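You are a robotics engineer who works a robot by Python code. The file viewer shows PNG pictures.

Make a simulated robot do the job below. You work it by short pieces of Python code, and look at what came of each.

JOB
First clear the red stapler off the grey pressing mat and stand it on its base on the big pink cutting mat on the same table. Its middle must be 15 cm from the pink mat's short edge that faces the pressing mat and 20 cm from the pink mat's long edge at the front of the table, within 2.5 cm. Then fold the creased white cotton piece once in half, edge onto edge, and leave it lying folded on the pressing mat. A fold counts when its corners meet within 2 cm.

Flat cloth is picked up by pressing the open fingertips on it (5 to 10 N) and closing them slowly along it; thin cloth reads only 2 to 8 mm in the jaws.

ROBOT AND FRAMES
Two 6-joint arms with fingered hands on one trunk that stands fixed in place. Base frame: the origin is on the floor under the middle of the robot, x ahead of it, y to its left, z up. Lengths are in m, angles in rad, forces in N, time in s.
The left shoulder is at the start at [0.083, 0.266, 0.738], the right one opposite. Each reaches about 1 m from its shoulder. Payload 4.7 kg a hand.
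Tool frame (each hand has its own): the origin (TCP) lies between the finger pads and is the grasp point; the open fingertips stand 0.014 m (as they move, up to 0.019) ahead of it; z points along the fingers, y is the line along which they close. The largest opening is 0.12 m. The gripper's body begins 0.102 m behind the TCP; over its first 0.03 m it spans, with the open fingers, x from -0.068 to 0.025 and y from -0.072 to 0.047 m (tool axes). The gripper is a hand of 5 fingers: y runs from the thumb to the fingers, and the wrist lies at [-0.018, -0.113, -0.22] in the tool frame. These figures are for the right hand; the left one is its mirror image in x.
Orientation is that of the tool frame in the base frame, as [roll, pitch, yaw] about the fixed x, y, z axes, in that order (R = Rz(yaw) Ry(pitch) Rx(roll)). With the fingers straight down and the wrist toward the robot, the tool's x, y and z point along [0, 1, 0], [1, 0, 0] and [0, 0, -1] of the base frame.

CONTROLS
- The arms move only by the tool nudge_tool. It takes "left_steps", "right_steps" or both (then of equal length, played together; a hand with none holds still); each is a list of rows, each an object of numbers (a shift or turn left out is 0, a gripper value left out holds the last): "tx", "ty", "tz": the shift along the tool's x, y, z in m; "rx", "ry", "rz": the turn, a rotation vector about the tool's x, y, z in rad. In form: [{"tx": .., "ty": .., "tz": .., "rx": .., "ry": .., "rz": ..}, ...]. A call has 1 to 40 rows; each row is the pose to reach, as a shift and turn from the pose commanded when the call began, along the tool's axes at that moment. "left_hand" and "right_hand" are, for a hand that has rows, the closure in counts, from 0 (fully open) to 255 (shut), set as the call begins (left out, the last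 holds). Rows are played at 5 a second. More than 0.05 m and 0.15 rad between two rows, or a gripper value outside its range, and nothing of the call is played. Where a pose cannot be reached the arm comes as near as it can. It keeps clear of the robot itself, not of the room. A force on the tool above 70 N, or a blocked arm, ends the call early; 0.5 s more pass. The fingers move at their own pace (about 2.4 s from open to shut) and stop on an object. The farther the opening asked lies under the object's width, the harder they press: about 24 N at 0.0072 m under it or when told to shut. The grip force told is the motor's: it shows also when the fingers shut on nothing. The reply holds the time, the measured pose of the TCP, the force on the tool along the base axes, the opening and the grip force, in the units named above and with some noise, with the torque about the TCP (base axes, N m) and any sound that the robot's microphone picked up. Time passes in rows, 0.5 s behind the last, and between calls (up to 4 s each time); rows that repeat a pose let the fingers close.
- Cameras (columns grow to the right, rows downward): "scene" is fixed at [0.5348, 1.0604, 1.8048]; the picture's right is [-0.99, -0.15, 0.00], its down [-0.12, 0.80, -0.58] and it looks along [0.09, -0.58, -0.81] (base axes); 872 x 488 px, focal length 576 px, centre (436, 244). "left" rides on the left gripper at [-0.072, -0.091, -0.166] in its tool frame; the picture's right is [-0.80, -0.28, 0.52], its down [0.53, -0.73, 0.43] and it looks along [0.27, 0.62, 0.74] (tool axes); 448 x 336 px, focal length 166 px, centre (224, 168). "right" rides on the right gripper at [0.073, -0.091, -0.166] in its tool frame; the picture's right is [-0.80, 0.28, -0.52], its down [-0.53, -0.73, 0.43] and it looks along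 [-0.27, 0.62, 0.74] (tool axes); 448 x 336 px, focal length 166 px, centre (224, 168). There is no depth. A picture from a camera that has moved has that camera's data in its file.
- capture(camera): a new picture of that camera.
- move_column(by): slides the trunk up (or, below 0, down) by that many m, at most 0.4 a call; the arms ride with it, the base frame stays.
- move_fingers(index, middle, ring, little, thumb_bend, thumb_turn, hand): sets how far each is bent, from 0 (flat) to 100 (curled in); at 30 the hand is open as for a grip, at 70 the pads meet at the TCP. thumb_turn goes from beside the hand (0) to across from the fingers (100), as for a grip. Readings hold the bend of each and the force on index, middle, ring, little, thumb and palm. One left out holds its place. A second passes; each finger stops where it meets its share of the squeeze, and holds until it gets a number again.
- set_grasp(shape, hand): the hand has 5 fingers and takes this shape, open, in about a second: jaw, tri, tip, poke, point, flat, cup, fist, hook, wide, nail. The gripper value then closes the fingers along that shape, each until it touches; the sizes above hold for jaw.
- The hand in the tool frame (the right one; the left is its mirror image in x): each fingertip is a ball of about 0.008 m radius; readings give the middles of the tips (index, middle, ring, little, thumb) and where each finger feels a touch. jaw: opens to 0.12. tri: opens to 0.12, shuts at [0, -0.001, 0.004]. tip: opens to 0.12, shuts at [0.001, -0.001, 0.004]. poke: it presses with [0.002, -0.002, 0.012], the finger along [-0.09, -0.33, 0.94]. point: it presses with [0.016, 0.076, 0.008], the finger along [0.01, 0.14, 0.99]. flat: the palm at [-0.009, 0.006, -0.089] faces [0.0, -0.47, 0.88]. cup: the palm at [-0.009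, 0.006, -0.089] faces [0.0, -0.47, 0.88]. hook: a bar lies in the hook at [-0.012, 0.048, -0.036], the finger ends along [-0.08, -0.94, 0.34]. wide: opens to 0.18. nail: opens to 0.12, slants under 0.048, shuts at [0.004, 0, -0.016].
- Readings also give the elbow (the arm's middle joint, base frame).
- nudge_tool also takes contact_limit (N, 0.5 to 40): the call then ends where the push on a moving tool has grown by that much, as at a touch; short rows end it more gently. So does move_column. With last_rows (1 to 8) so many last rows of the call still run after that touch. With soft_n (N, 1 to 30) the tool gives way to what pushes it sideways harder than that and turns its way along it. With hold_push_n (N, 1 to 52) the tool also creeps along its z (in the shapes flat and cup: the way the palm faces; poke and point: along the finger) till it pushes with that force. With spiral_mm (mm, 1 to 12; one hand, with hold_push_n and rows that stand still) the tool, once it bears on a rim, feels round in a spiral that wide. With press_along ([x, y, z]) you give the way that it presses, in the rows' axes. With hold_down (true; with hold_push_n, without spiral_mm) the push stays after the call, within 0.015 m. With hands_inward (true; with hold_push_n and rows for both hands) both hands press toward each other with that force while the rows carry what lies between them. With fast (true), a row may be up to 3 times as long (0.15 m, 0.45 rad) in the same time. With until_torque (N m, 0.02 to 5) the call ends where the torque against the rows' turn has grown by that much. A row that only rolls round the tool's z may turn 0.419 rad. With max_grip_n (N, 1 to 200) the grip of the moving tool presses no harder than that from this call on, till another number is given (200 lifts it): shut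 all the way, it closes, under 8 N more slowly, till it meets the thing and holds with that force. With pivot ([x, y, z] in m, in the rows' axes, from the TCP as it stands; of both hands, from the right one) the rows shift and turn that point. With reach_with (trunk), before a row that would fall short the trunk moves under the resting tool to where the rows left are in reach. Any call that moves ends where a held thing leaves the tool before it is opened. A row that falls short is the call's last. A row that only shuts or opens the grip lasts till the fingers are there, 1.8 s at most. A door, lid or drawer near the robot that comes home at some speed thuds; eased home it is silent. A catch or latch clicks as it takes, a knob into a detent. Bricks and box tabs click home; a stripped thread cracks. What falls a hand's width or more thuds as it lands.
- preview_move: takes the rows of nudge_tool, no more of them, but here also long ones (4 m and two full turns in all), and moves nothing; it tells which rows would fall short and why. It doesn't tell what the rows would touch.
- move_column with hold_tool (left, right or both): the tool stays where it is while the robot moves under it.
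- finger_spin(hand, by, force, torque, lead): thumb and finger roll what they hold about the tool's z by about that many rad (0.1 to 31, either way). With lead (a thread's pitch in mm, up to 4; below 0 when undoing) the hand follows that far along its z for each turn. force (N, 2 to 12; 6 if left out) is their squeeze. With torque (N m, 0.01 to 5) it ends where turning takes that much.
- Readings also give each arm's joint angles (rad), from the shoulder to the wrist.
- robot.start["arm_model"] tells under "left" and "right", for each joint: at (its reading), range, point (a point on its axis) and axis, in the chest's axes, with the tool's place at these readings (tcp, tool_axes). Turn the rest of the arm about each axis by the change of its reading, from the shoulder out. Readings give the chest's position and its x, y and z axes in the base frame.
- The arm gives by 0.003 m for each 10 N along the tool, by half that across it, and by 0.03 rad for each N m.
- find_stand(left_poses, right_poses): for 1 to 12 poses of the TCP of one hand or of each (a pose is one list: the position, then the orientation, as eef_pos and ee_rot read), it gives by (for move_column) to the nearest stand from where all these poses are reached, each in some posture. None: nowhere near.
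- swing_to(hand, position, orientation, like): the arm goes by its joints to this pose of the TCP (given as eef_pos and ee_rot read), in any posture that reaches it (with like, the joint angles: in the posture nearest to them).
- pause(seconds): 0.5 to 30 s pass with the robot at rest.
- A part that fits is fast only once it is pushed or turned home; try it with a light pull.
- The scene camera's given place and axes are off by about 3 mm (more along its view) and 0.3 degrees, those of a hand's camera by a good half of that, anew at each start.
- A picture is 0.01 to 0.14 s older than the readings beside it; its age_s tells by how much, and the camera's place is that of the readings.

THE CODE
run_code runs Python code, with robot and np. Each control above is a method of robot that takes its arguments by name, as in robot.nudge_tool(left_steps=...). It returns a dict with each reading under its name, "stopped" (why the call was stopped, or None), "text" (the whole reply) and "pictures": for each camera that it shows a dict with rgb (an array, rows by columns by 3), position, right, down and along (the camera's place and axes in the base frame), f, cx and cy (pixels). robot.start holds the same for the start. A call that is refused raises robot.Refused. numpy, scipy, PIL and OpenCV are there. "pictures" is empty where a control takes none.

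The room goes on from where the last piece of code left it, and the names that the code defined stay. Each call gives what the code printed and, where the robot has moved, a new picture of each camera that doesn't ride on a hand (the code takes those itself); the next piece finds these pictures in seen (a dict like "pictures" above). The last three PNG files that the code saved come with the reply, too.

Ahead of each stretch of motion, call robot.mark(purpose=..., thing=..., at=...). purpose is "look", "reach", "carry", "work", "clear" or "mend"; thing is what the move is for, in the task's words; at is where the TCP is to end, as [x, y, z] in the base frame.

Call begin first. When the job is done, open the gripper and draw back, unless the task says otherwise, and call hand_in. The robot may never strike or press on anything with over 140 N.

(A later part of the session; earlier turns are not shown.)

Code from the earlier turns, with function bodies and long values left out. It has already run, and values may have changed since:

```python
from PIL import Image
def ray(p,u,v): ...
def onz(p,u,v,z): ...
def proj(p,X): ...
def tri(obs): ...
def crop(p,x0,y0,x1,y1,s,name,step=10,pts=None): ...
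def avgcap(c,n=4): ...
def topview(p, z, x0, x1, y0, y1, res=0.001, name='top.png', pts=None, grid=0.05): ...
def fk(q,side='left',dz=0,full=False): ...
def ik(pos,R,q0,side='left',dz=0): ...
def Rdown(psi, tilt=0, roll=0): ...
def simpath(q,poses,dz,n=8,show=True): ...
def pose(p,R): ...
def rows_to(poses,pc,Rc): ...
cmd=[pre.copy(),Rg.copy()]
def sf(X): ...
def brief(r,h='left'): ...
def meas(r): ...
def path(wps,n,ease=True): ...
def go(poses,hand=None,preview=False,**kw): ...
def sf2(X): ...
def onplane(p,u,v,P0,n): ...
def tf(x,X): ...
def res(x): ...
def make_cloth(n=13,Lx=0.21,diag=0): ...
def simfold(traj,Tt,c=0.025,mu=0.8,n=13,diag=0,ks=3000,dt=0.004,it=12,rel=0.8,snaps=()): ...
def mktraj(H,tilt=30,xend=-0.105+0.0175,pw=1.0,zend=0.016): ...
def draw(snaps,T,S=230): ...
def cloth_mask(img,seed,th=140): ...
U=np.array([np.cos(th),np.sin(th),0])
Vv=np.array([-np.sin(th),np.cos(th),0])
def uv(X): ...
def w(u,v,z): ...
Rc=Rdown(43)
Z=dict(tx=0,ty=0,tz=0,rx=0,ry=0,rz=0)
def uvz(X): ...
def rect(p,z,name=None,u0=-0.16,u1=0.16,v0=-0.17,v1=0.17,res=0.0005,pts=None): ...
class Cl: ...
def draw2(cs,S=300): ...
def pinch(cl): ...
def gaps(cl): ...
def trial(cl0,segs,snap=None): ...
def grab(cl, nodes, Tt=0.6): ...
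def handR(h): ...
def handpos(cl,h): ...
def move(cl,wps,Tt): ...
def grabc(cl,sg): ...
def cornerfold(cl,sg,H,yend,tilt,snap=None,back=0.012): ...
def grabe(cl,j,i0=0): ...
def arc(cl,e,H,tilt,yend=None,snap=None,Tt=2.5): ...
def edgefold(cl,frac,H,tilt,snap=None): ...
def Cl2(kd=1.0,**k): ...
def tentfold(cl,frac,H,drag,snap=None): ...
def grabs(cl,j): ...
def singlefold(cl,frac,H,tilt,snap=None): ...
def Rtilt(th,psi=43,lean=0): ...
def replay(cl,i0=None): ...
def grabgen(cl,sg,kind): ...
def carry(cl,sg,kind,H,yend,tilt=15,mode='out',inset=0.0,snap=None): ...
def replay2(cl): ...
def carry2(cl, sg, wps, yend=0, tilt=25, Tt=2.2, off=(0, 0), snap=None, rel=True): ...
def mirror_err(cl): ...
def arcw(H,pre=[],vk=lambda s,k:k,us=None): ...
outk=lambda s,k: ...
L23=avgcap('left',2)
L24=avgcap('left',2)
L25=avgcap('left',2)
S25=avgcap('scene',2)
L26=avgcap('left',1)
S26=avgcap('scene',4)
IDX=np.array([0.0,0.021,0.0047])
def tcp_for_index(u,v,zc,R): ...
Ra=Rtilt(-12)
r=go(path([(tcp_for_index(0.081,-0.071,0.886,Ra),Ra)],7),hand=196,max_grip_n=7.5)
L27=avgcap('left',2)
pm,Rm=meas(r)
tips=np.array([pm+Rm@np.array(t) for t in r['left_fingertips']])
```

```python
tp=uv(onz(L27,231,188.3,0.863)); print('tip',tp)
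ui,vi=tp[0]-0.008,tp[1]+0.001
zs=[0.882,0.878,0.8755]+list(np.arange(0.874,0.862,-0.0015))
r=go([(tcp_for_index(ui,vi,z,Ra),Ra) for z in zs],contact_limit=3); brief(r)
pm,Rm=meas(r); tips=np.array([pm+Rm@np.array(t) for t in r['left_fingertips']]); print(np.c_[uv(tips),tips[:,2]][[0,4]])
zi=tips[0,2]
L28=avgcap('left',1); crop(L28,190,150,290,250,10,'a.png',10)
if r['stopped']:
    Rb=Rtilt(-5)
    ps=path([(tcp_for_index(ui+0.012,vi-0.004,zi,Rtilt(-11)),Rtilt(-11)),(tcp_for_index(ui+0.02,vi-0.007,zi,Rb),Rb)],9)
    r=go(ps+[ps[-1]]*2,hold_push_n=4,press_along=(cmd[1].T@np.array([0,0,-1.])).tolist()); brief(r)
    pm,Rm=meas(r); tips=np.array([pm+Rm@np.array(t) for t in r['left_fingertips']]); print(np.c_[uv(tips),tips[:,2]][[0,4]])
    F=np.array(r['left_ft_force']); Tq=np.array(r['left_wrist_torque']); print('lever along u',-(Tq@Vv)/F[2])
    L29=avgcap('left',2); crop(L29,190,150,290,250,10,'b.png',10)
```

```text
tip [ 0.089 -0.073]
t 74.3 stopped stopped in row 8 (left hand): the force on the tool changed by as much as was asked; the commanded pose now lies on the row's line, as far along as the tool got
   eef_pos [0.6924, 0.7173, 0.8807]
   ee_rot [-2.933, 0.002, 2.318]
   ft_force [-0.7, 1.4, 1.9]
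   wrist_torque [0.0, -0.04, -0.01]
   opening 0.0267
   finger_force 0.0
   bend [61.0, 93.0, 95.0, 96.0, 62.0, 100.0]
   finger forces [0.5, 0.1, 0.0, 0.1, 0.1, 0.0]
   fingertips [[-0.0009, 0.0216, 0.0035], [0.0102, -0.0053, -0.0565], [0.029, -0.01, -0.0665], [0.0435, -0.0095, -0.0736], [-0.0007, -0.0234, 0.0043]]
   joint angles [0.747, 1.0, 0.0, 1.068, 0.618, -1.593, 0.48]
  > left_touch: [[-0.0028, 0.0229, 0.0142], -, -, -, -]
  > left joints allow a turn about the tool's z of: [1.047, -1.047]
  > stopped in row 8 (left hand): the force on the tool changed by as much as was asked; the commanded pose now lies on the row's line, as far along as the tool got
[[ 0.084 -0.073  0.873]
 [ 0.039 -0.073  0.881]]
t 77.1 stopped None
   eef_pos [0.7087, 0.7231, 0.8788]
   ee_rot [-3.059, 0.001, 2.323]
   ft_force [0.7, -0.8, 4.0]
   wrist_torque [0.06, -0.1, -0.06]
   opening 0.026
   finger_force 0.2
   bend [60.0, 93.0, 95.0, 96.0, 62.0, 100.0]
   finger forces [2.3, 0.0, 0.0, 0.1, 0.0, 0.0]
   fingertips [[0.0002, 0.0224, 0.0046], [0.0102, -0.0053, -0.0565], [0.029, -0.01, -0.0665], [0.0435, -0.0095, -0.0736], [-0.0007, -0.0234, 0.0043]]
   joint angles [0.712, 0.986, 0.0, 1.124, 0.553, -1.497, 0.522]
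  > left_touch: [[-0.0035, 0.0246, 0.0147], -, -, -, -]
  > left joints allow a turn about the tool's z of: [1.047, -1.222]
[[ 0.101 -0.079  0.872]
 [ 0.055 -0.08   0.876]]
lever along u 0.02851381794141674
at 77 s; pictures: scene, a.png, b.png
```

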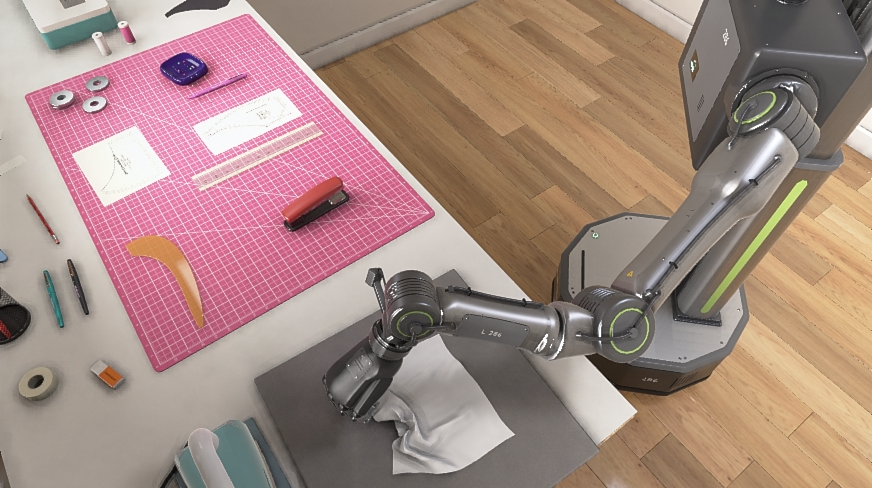

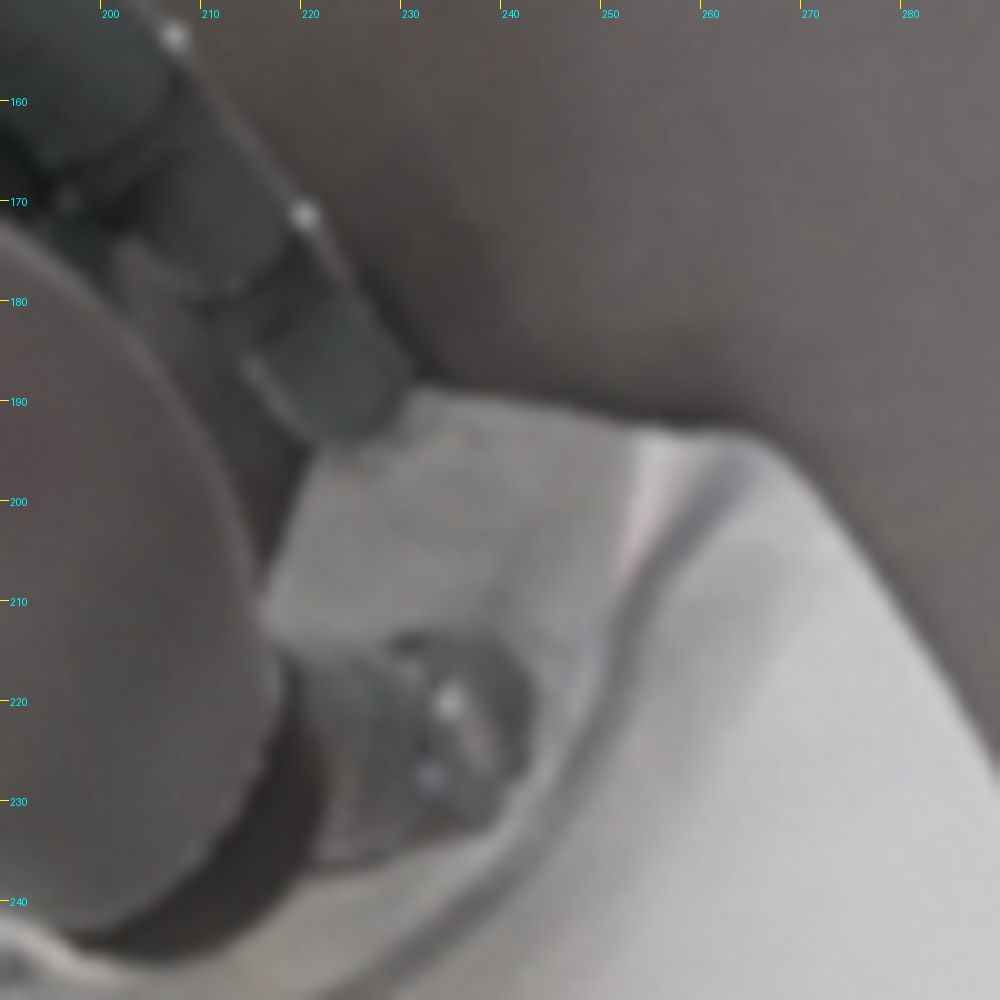

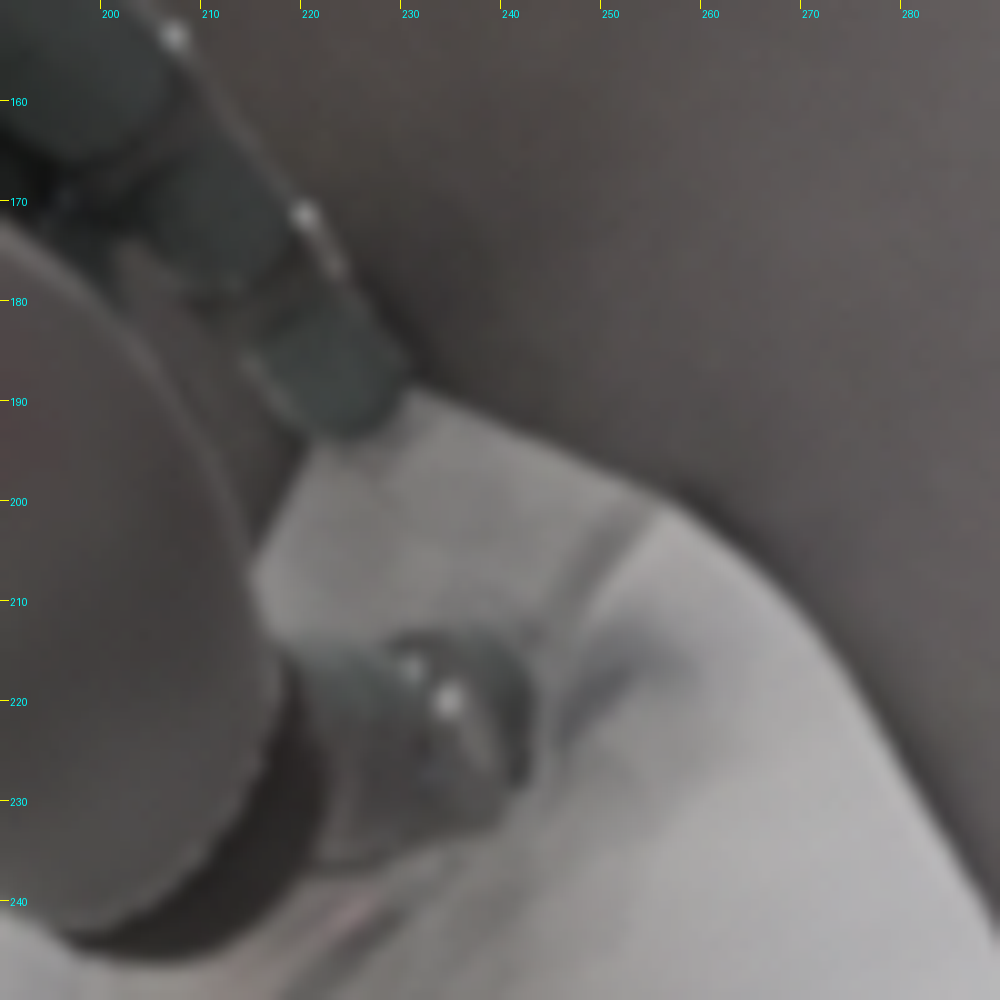

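```python
def tipsuv(r):
    pm,Rm=meas(r); t=np.array([pm+Rm@np.array(t) for t in r['left_fingertips']])[[0,4]]; return np.c_[uv(t),t[:,2]]
def lever(r,Vx=None):
    F=np.array(r['left_ft_force']); Tq=np.array(r['left_wrist_torque']); Rm=meas(r)[1]; xv=Rm[:,0]; return -(Tq@xv)/F[2]
robot.mark(purpose='work',thing='far right corner of the white cotton piece',at=w(0.079,-0.079,0.876).tolist())
pm,Rm=meas(r); foot=pm+Rm@np.array([0,0.024,0.0147])
ps=[(foot-Rtilt(t)@np.array([0,0.024,0.0147]),Rtilt(t)) for t in (-3.5,-2,-0.7,-0.7,-0.7)]
r=go(ps,hold_push_n=6); brief(r); print(tipsuv(r),lever(r))
L30=avgcap('left',1); crop(L30,190,150,290,250,10,'a.png',10)
```

```text
t 78.8 stopped None
   eef_pos [0.7081, 0.7219, 0.8777]
   ee_rot [-3.132, 0.0, 2.32]
   ft_force [0.7, -0.3, 6.2]
   wrist_torque [0.11, -0.13, 0.04]
   opening 0.0283
   finger_force 0.0
   bend [59.0, 93.0, 95.0, 96.0, 59.0, 100.0]
   finger forces [3.5, 0.0, 0.1, 0.1, 0.0, 0.0]
   fingertips [[-0.0001, 0.0225, 0.0048], [0.0102, -0.0053, -0.0565], [0.029, -0.01, -0.0665], [0.0435, -0.0095, -0.0736], [-0.0005, -0.0234, 0.0035]]
   joint angles [0.653, 0.993, 0.0, 1.216, 0.531, -1.456, 0.576]
  > left_touch: [[-0.003, 0.0243, 0.0142], -, -, -, -]
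  > left joints allow a turn about the tool's z of: [1.222, -1.222]
[[ 0.1   -0.08   0.873]
 [ 0.054 -0.08   0.874]] 0.027436489448341848
at 79 s; pictures: scene, a.png
```

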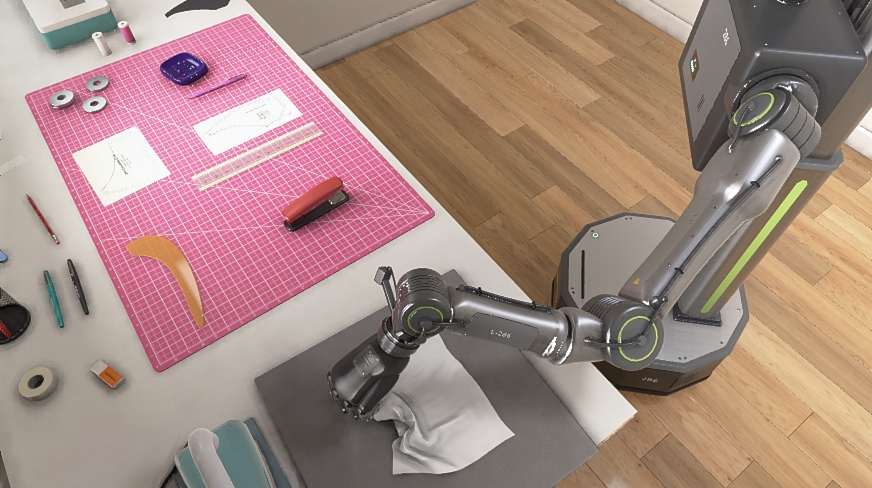

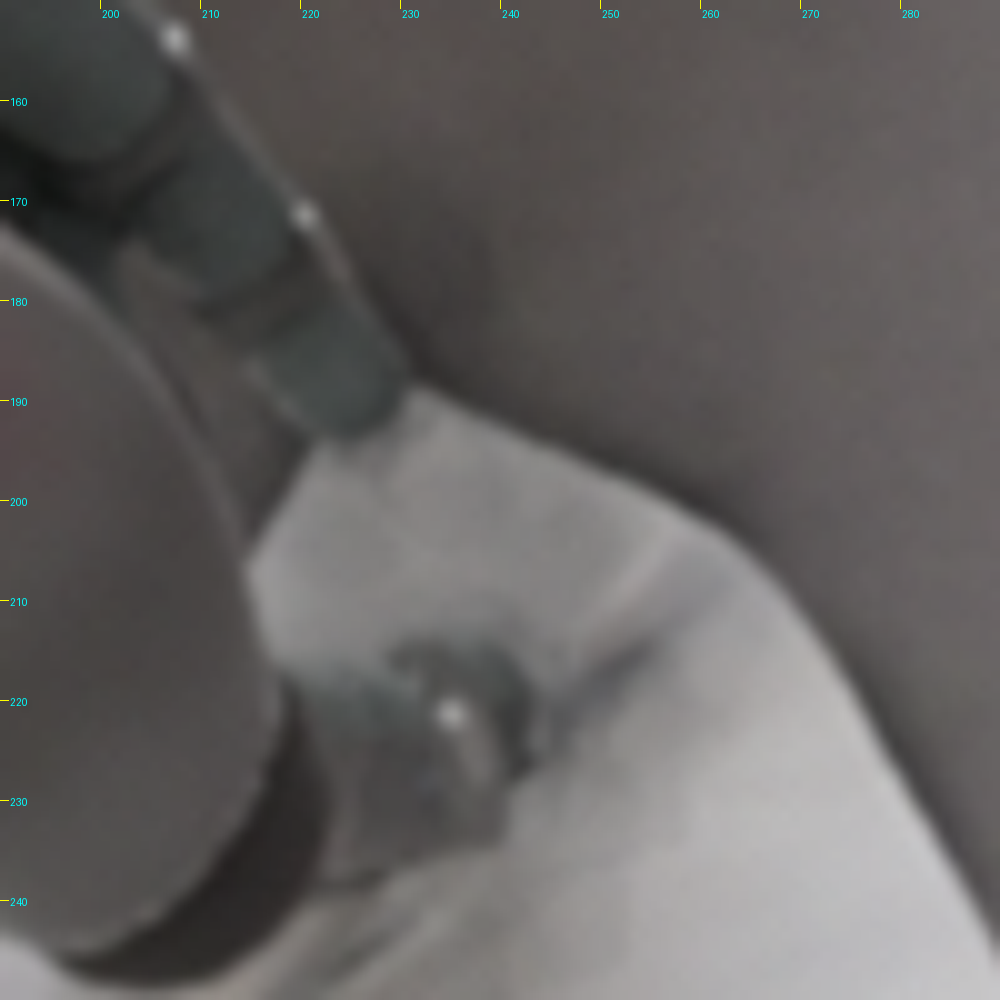

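```python
pm,Rm=meas(r); foot=pm+Rm@np.array([0,0.024,0.0147])
ps=[(foot-Rtilt(t)@np.array([0,0.024,0.0147]),Rtilt(t)) for t in (0.8,1.9,1.9,1.9)]
r=go(ps,hold_push_n=6); brief(r); print(tipsuv(r),lever(r))
if lever(r)<0.02:
    r=robot.nudge_tool(left_steps=[Z]*8,hold_push_n=5.5,left_hand=255,max_grip_n=7.5); brief(r); print(tipsuv(r),lever(r)); cmd[0],cmd[1]=meas(r)
L31=avgcap('left',1); crop(L31,190,150,290,250,10,'a.png',10)
```

```text
t 80.2 stopped None
   eef_pos [0.7071, 0.7214, 0.8787]
   ee_rot [3.121, 0.001, 2.318]
   ft_force [-0.5, -0.8, 7.1]
   wrist_torque [-0.12, 0.14, 0.01]
   opening 0.0252
   finger_force 0.0
   bend [60.0, 93.0, 95.0, 96.0, 62.0, 100.0]
   finger forces [0.1, 0.0, 0.0, 0.0, 0.0, 0.0]
   fingertips [[-0.0001, 0.0225, 0.0048], [0.0102, -0.0053, -0.0565], [0.029, -0.01, -0.0665], [0.0435, -0.0095, -0.0736], [0.0005, -0.0235, 0.0041]]
   joint angles [0.63, 0.995, 0.0, 1.253, 0.522, -1.44, 0.599]
  > left joints allow a turn about the tool's z of: [1.222, -1.396]
[[ 0.099 -0.079  0.874]
 [ 0.053 -0.079  0.874]] -0.025949803846736147
t 82.5 stopped None
   eef_pos [0.7079, 0.7226, 0.8767]
   ee_rot [3.119, 0.001, 2.318]
   ft_force [-1.7, -0.9, 5.9]
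   wrist_torque [-0.11, 0.07, 0.01]
   opening 0.0
   finger_force 7.3
   bend [71.0, 100.0, 100.0, 100.0, 67.0, 100.0]
   finger forces [0.2, 0.0, 0.0, 0.0, 0.0, 0.0]
   fingertips [[-0.0028, 0.0007, 0.0036], [0.0095, -0.0051, -0.0676], [0.029, -0.0068, -0.0759], [0.0443, -0.007, -0.0828], [0.0008, -0.0128, 0.0027]]
   joint angles [0.627, 0.995, 0.0, 1.257, 0.52, -1.438, 0.6]
  > left joints allow a turn about the tool's z of: [1.222, -1.396]
[[ 0.079 -0.082  0.873]
 [ 0.065 -0.078  0.874]] -0.02137225245613582
at 82 s; pictures: scene, a.png
```

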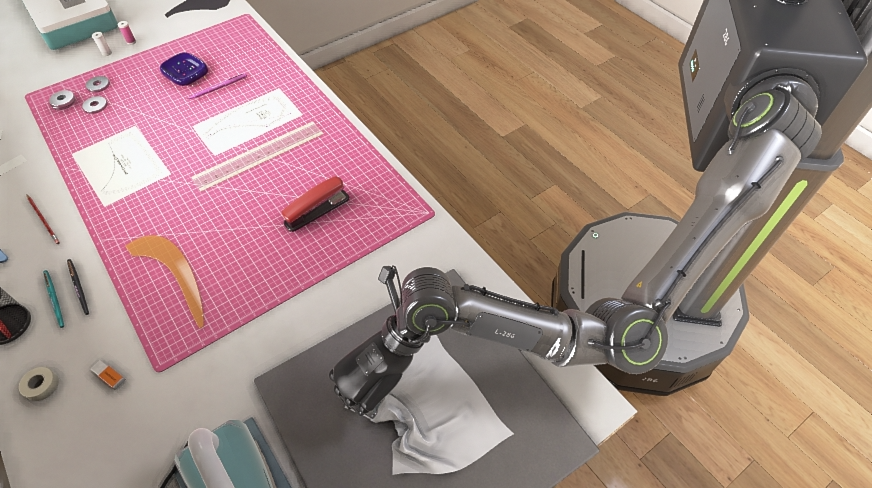

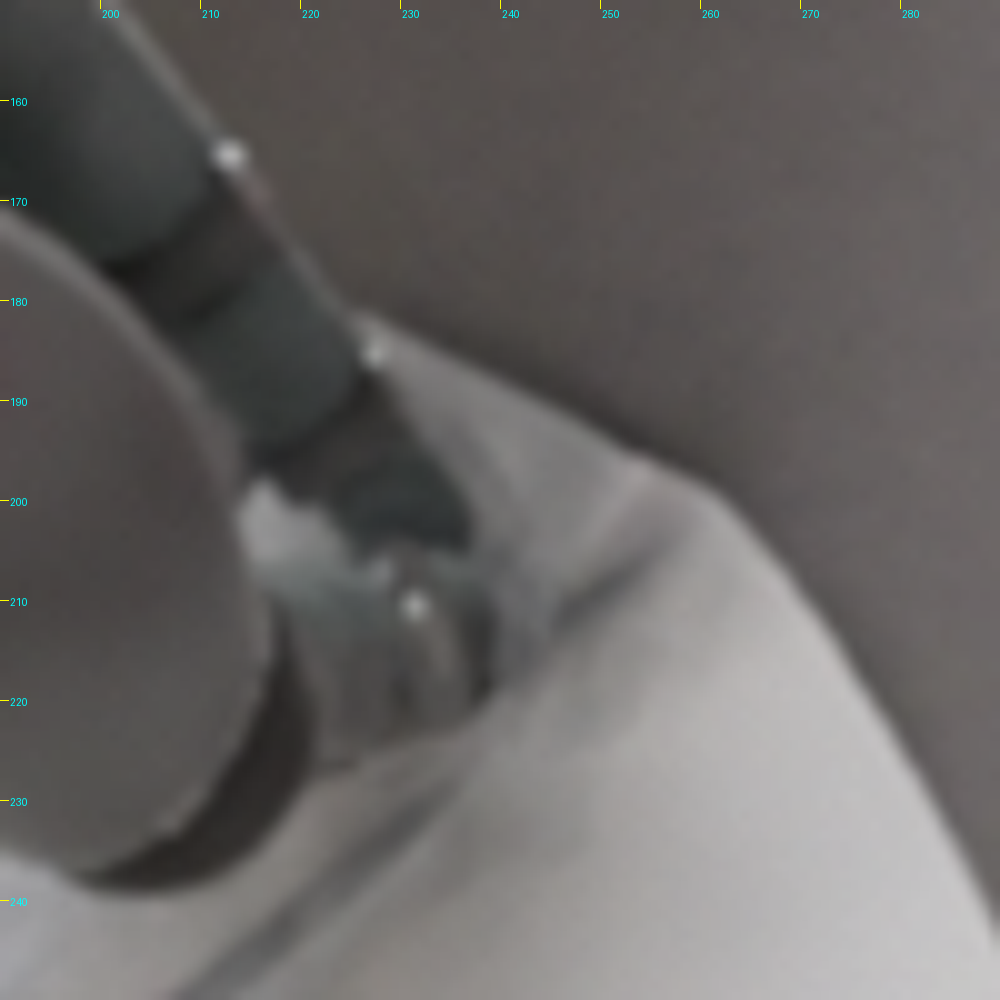

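```python
robot.mark(purpose='mend',thing='far right corner of the white cotton piece',at=w(0.083,-0.08,0.877).tolist())
Rb=Rtilt(-3)
pm,Rm=meas(r)
r=go([(pm+[0,0,0.004],Rtilt(0))]); 
r=go(path([(tcp_for_index(0.098,-0.08,0.882,Rb),Rb)],5),hand=196); brief(r); print(tipsuv(r))
L32=avgcap('left',2); crop(L32,190,150,290,250,10,'a.png',10)
```

```text
t 84.7 stopped None
   eef_pos [0.7072, 0.7213, 0.8845]
   ee_rot [-3.093, -0.005, 2.326]
   ft_force [0.1, -0.5, 0.1]
   wrist_torque [0.02, 0.02, 0.01]
   opening 0.0274
   finger_force 0.0
   bend [60.0, 93.0, 95.0, 96.0, 61.0, 100.0]
   finger forces [0.1, 0.0, 0.0, 0.0, 0.0, 0.1]
   fingertips [[0.0002, 0.0236, 0.0049], [0.0095, -0.0037, -0.0569], [0.0305, -0.009, -0.0659], [0.0434, -0.0097, -0.0739], [-0.0002, -0.0232, 0.0043]]
   joint angles [0.686, 0.995, 0.0, 1.19, 0.541, -1.503, 0.559]
  > left joints allow a turn about the tool's z of: [1.222, -1.222]
[[ 0.1   -0.079  0.878]
 [ 0.053 -0.08   0.881]]
at 85 s; pictures: scene, a.png
```

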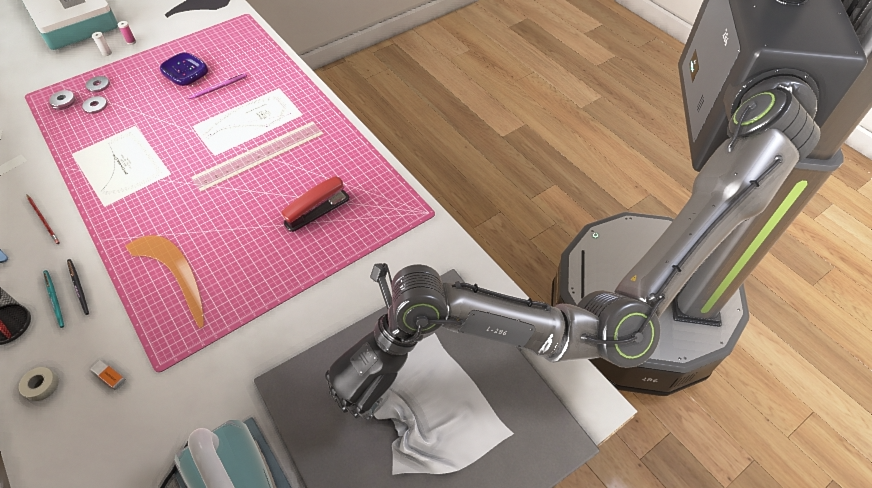

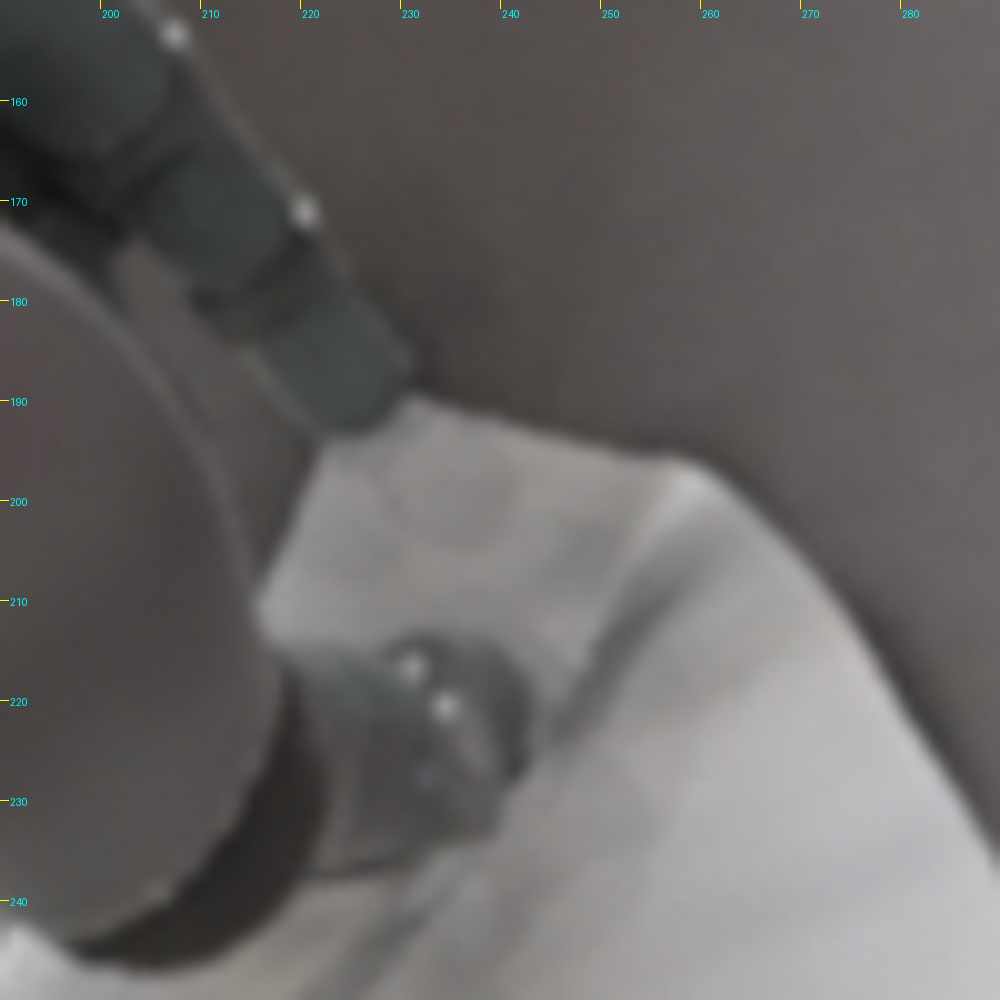

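```python
S=avgcap('scene',4)
L=avgcap('left',4)
crop(S,320,300,560,488,5,'s.png')
crop(L,100,80,380,300,4,'l.png')
import inspect
print(cmd)
```

```text
[array([0.708, 0.721, 0.888]), array([[-0.682,  0.73 , -0.038],
       [ 0.731,  0.681, -0.036],
       [ 0.   , -0.052, -0.999]])]
at 85 s; pictures: s.png, l.png
```

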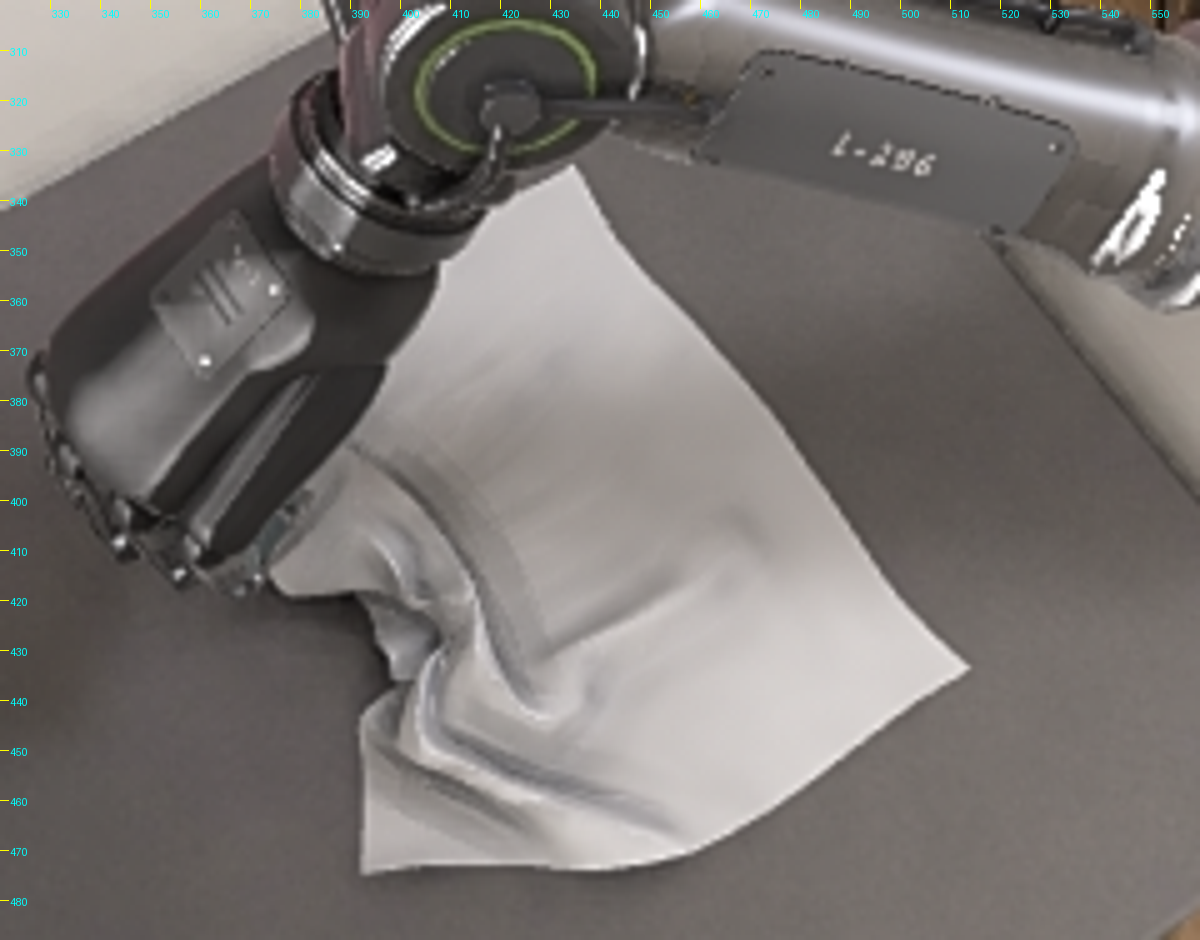

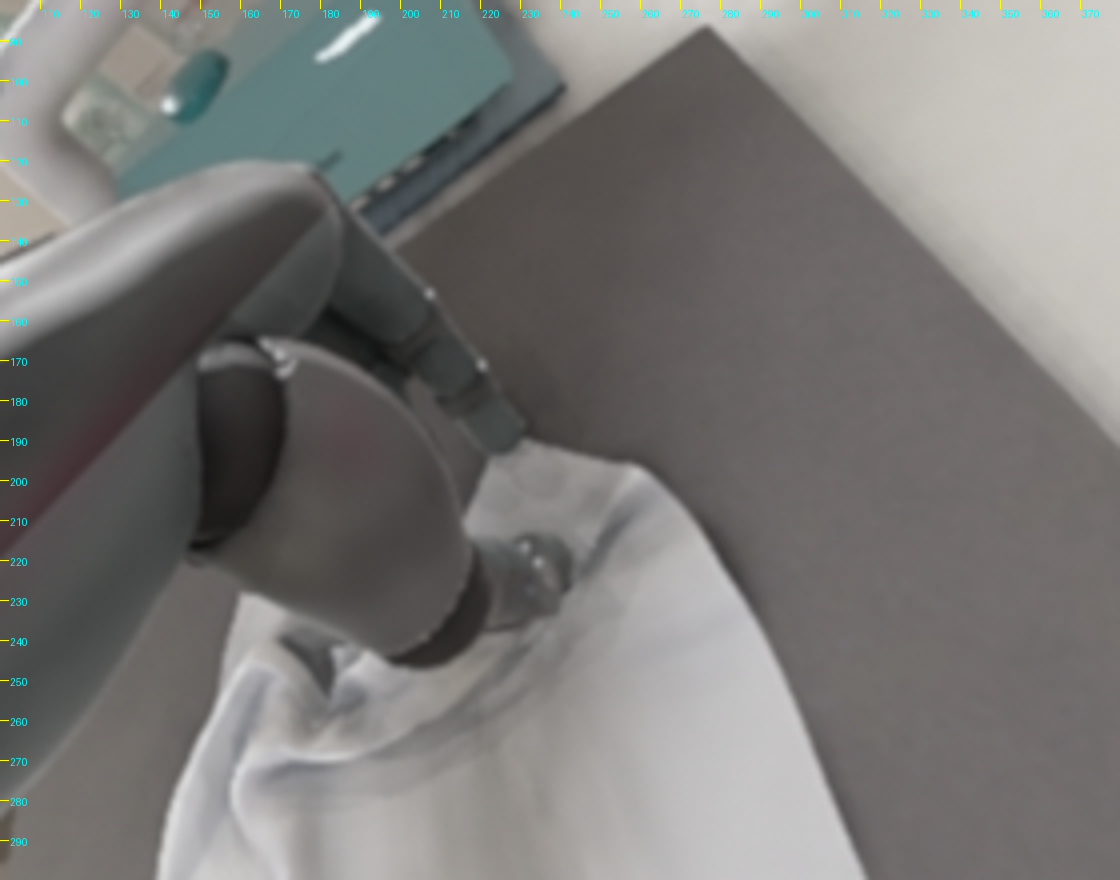

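```python
a=rect(S,0.863,None,u0=-0.13,u1=0.15,v0=-0.15,v1=0.15,res=0.0004)
b=rect(L,0.863,None,u0=-0.13,u1=0.15,v0=-0.15,v1=0.15,res=0.0004)
Image.fromarray(np.hstack([a,b])).save('r.png')
print(r['text'])
print(tipsuv(r))
```

```text
t: 84.7
left_eef_pos: [0.7072, 0.7213, 0.8845]
left_ee_rot: [-3.093, -0.005, 2.326]
left_ft_force: [0.1, -0.5, 0.1]
left_wrist_torque: [0.02, 0.02, 0.01]
left_opening: 0.0274
left_finger_force: 0.0
left_shape: tip
left_bend: [60.0, 93.0, 95.0, 96.0, 61.0, 100.0]
left_finger forces: [0.1, 0.0, 0.0, 0.0, 0.0, 0.1]
left_fingertips: [[0.0002, 0.0236, 0.0049], [0.0095, -0.0037, -0.0569], [0.0305, -0.009, -0.0659], [0.0434, -0.0097, -0.0739], [-0.0002, -0.0232, 0.0043]]
left_joint angles: [0.686, 0.995, 0.0, 1.19, 0.541, -1.503, 0.559]
left_elbow: [0.3163, 0.5948, 0.9951]
right_eef_pos: [0.709, 0.018, 1.4283]
right_ee_rot: [-3.141, 0.002, 1.57]
right_ft_force: [0.1, 0.6, -0.3]
right_wrist_torque: [-0.01, -0.01, 0.01]
right_opening: 0.1198
right_finger_force: 0.2
right_shape: jaw
right_bend: [30.0, 30.0, 30.0, 30.0, 30.0, 97.0]
right_finger forces: [0.1, 0.1, 0.0, 0.0, 0.1, 0.0]
right_fingertips: [[0.0068, 0.0678, 0.0042], [-0.0129, 0.0678, 0.0048], [-0.0327, 0.0693, 0.0001], [-0.0516, 0.0672, -0.0224], [-0.0001, -0.0687, 0.0039]]
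right_joint angles: [2.142, 0.162, 0.0, 0.574, 0.244, -2.002, 0.429]
right_elbow: [0.4264, -0.1218, 1.3943]
left joints allow a turn about the tool's z of: [1.222, -1.222]
trunk travel left (down, up): [-0.611, 0.329]
chest position: [0.0041, 0.0035, 1.1346]
chest axes: [[1.0, 0.0, -0.0047], [0.0, 1.0, -0.0028], [0.0047, 0.0028, 1.0]]
[[ 0.1   -0.079  0.878]
 [ 0.053 -0.08   0.881]]
at 85 s; pictures: r.png
```

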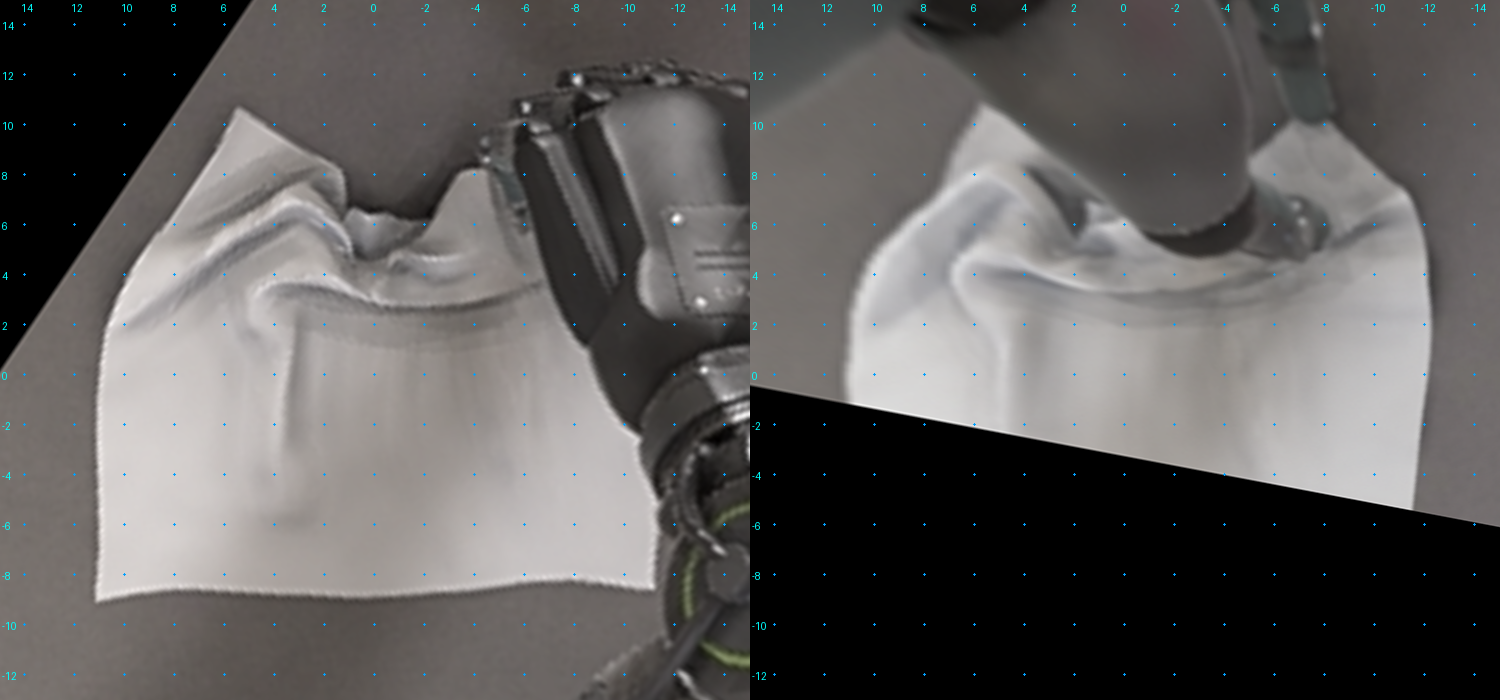

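```python
cmd[0],cmd[1]=meas(r)
R=Rtilt(-3)
p0=cmd[0].copy()
p1=tcp_for_index(0.098,-0.079,0.869,R)
print(uvz(p0),uvz(p1))
robot.mark(purpose='reach',thing='white cotton piece (far right corner)',at=[float(x) for x in tcp_for_index(0.098,-0.079,0.8725,R)])
n=7
poses=[(np.r_[p0[:2]+(p1[:2]-p0[:2])*min(1,(i+1)/3),p0[2]+(p1[2]-p0[2])*(i+1)/n],R) for i in range(n)]
r=go(poses,contact_limit=3)
brief(r); print(tipsuv(r),lever(r))
L=avgcap('left',4); crop(L,190,150,290,250,10,'l.png')
```

```text
[ 0.077 -0.079  0.884] [ 0.077 -0.079  0.875]
t 86.8 stopped stopped in row 7 (left hand): the force on the tool changed by as much as was asked; the commanded pose now lies on the row's line, as far along as the tool got
   eef_pos [0.7076, 0.7216, 0.8784]
   ee_rot [-3.087, 0.002, 2.317]
   ft_force [0.2, 0.9, 3.1]
   wrist_torque [0.04, -0.05, 0.02]
   opening 0.0275
   finger_force 0.0
   bend [61.0, 93.0, 95.0, 96.0, 61.0, 100.0]
   finger forces [1.3, 0.0, 0.0, 0.0, 0.1, 0.1]
   fingertips [[0.0004, 0.0222, 0.0041], [0.0094, -0.0043, -0.0558], [0.0305, -0.009, -0.0659], [0.0434, -0.0097, -0.0739], [-0.0002, -0.0232, 0.0043]]
   joint angles [0.682, 0.991, 0.0, 1.173, 0.55, -1.482, 0.548]
  > left_touch: [[-0.0048, 0.023, 0.0153], -, -, -, -]
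  > left joints allow a turn about the tool's z of: [1.222, -1.222]
  > stopped in row 7 (left hand): the force on the tool changed by as much as was asked; the commanded pose now lies on the row's line, as far along as the tool got
[[ 0.099 -0.079  0.873]
 [ 0.054 -0.079  0.875]] 0.02061538158225545
at 87 s; pictures: scene, l.png
```

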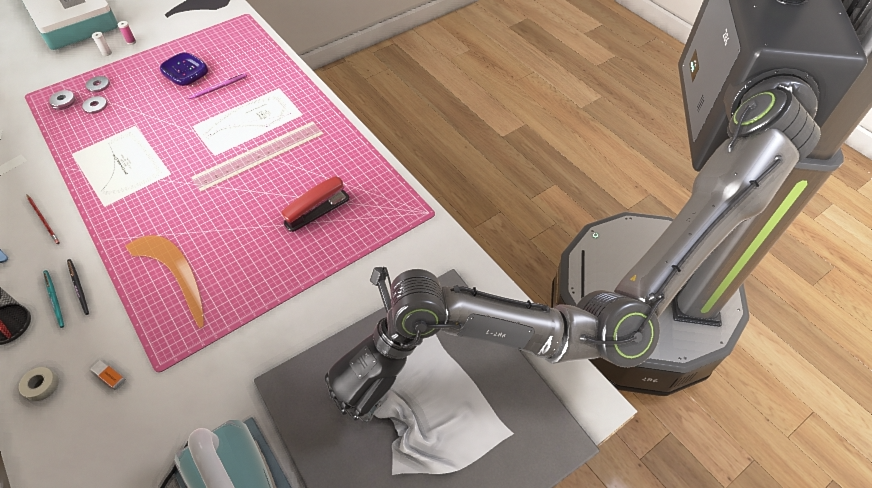

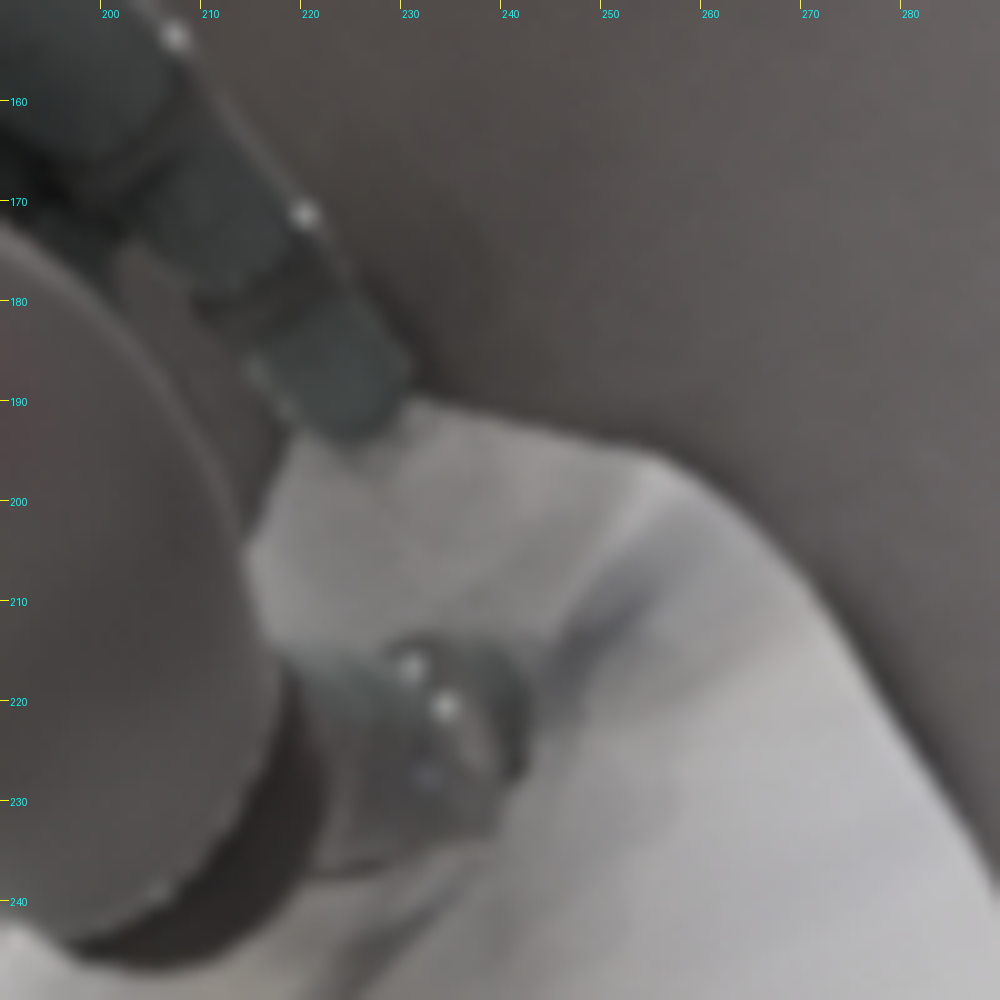

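```python
robot.mark(purpose='work',thing='white cotton piece (far right corner)',at=[float(x) for x in meas(r)[0]])
print(uvz(cmd[0]))
p0=cmd[0].copy()
poses=[(p0,Rtilt(t)) for t in (-2.3,-1.5,-1.2,-1.2,-1.2)]
r=go(poses,hold_push_n=6)
brief(r); print(tipsuv(r),lever(r))
L=avgcap('left',4); crop(L,190,150,290,250,10,'l.png')
```

```text
[ 0.077 -0.079  0.878]
t 88.1 stopped None
   eef_pos [0.7084, 0.7221, 0.8775]
   ee_rot [-3.127, 0.004, 2.323]
   ft_force [-1.3, -0.7, 5.7]
   wrist_torque [0.06, -0.05, 0.0]
   opening 0.0267
   finger_force 0.1
   bend [61.0, 93.0, 95.0, 96.0, 61.0, 100.0]
   finger forces [2.5, 0.0, 0.1, 0.0, 0.1, 0.0]
   fingertips [[0.0006, 0.0209, 0.0049], [0.0094, -0.0043, -0.0558], [0.0305, -0.009, -0.0659], [0.0434, -0.0097, -0.0739], [-0.0002, -0.0232, 0.0043]]
   joint angles [0.654, 0.991, 0.0, 1.216, 0.532, -1.461, 0.579]
  > left_touch: [[-0.0036, 0.0228, 0.0153], -, -, -, -]
  > left joints allow a turn about the tool's z of: [1.222, -1.222]
[[ 0.099 -0.079  0.872]
 [ 0.055 -0.08   0.874]] 0.013597122736051702
at 88 s; pictures: scene, l.png
```

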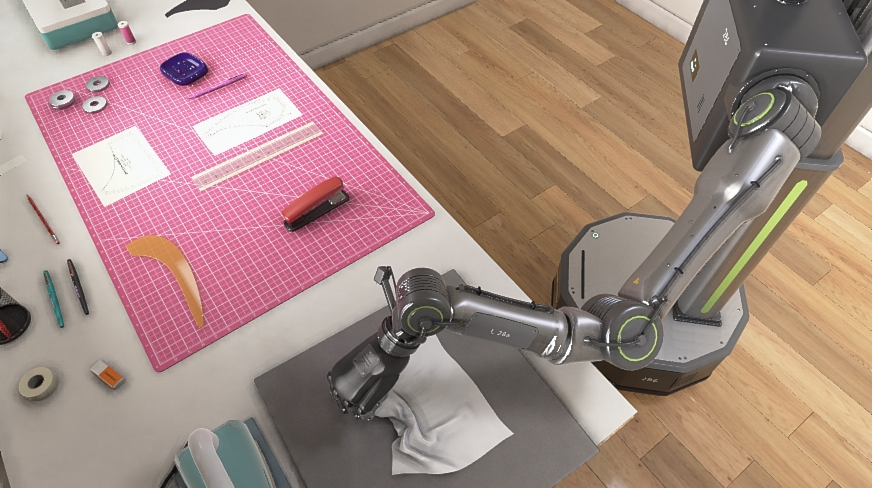

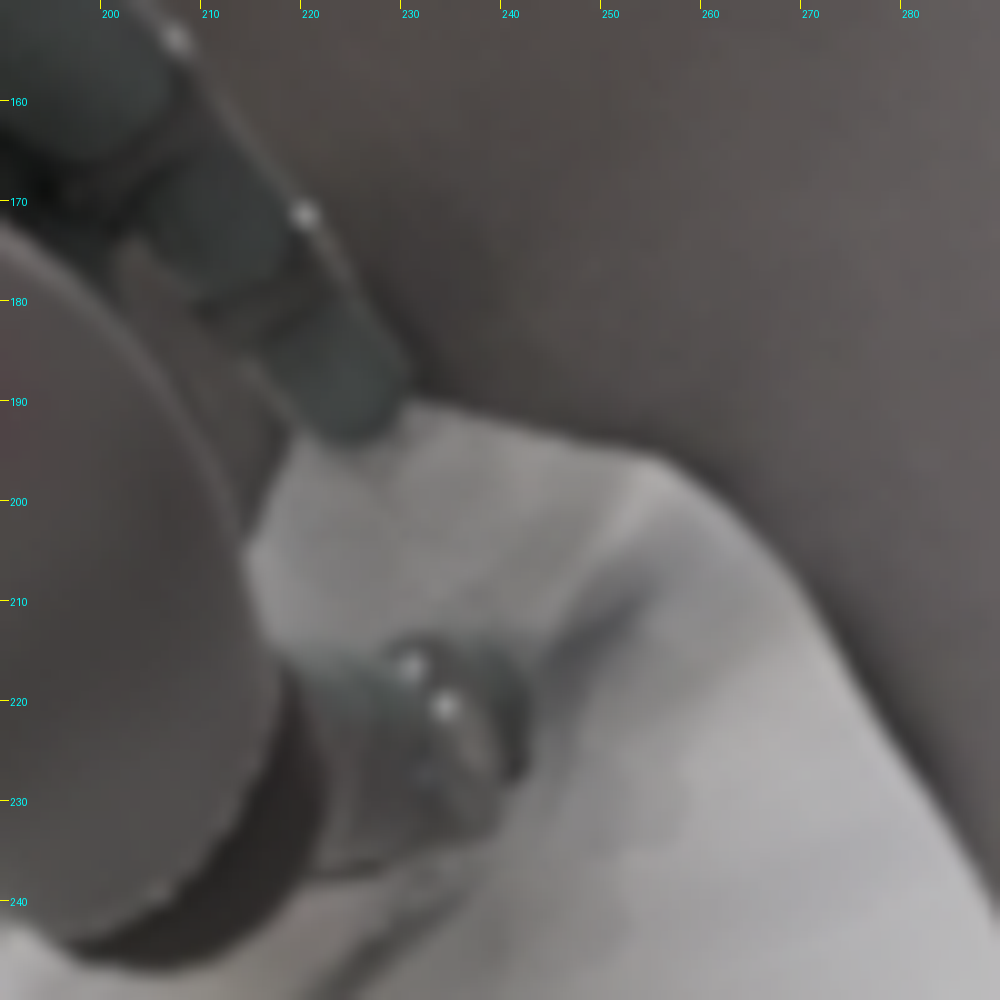

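```python
p0=cmd[0].copy()
poses=[(p0-U*0.006*s,Rtilt(-1.2-0.5*s)) for s in (0.5,1,1,1)]
r=go(poses,hand=226,hold_push_n=6,max_grip_n=7.5)
brief(r); print(tipsuv(r),lever(r))
L=avgcap('left',4); crop(L,190,150,290,250,10,'l.png')
```

```text
t 89.7 stopped None
   eef_pos [0.7041, 0.7192, 0.8747]
   ee_rot [-3.108, -0.004, 2.325]
   ft_force [0.1, -1.0, 2.6]
   wrist_torque [-0.03, 0.05, 0.0]
   opening 0.012
   finger_force 2.9
   bend [71.0, 99.0, 100.0, 100.0, 67.0, 100.0]
   finger forces [0.0, 0.0, 0.0, 0.0, 0.0, 0.1]
   fingertips [[-0.0019, 0.0077, 0.002], [0.0106, -0.0045, -0.0674], [0.029, -0.0077, -0.074], [0.0421, -0.009, -0.0808], [-0.0012, -0.0086, 0.0014]]
   joint angles [0.651, 0.991, 0.0, 1.227, 0.539, -1.485, 0.581]
  > left joints allow a turn about the tool's z of: [1.222, -1.396]
[[ 0.081 -0.081  0.872]
 [ 0.064 -0.08   0.874]] -0.02191601950754851
at 90 s; pictures: scene, l.png
```

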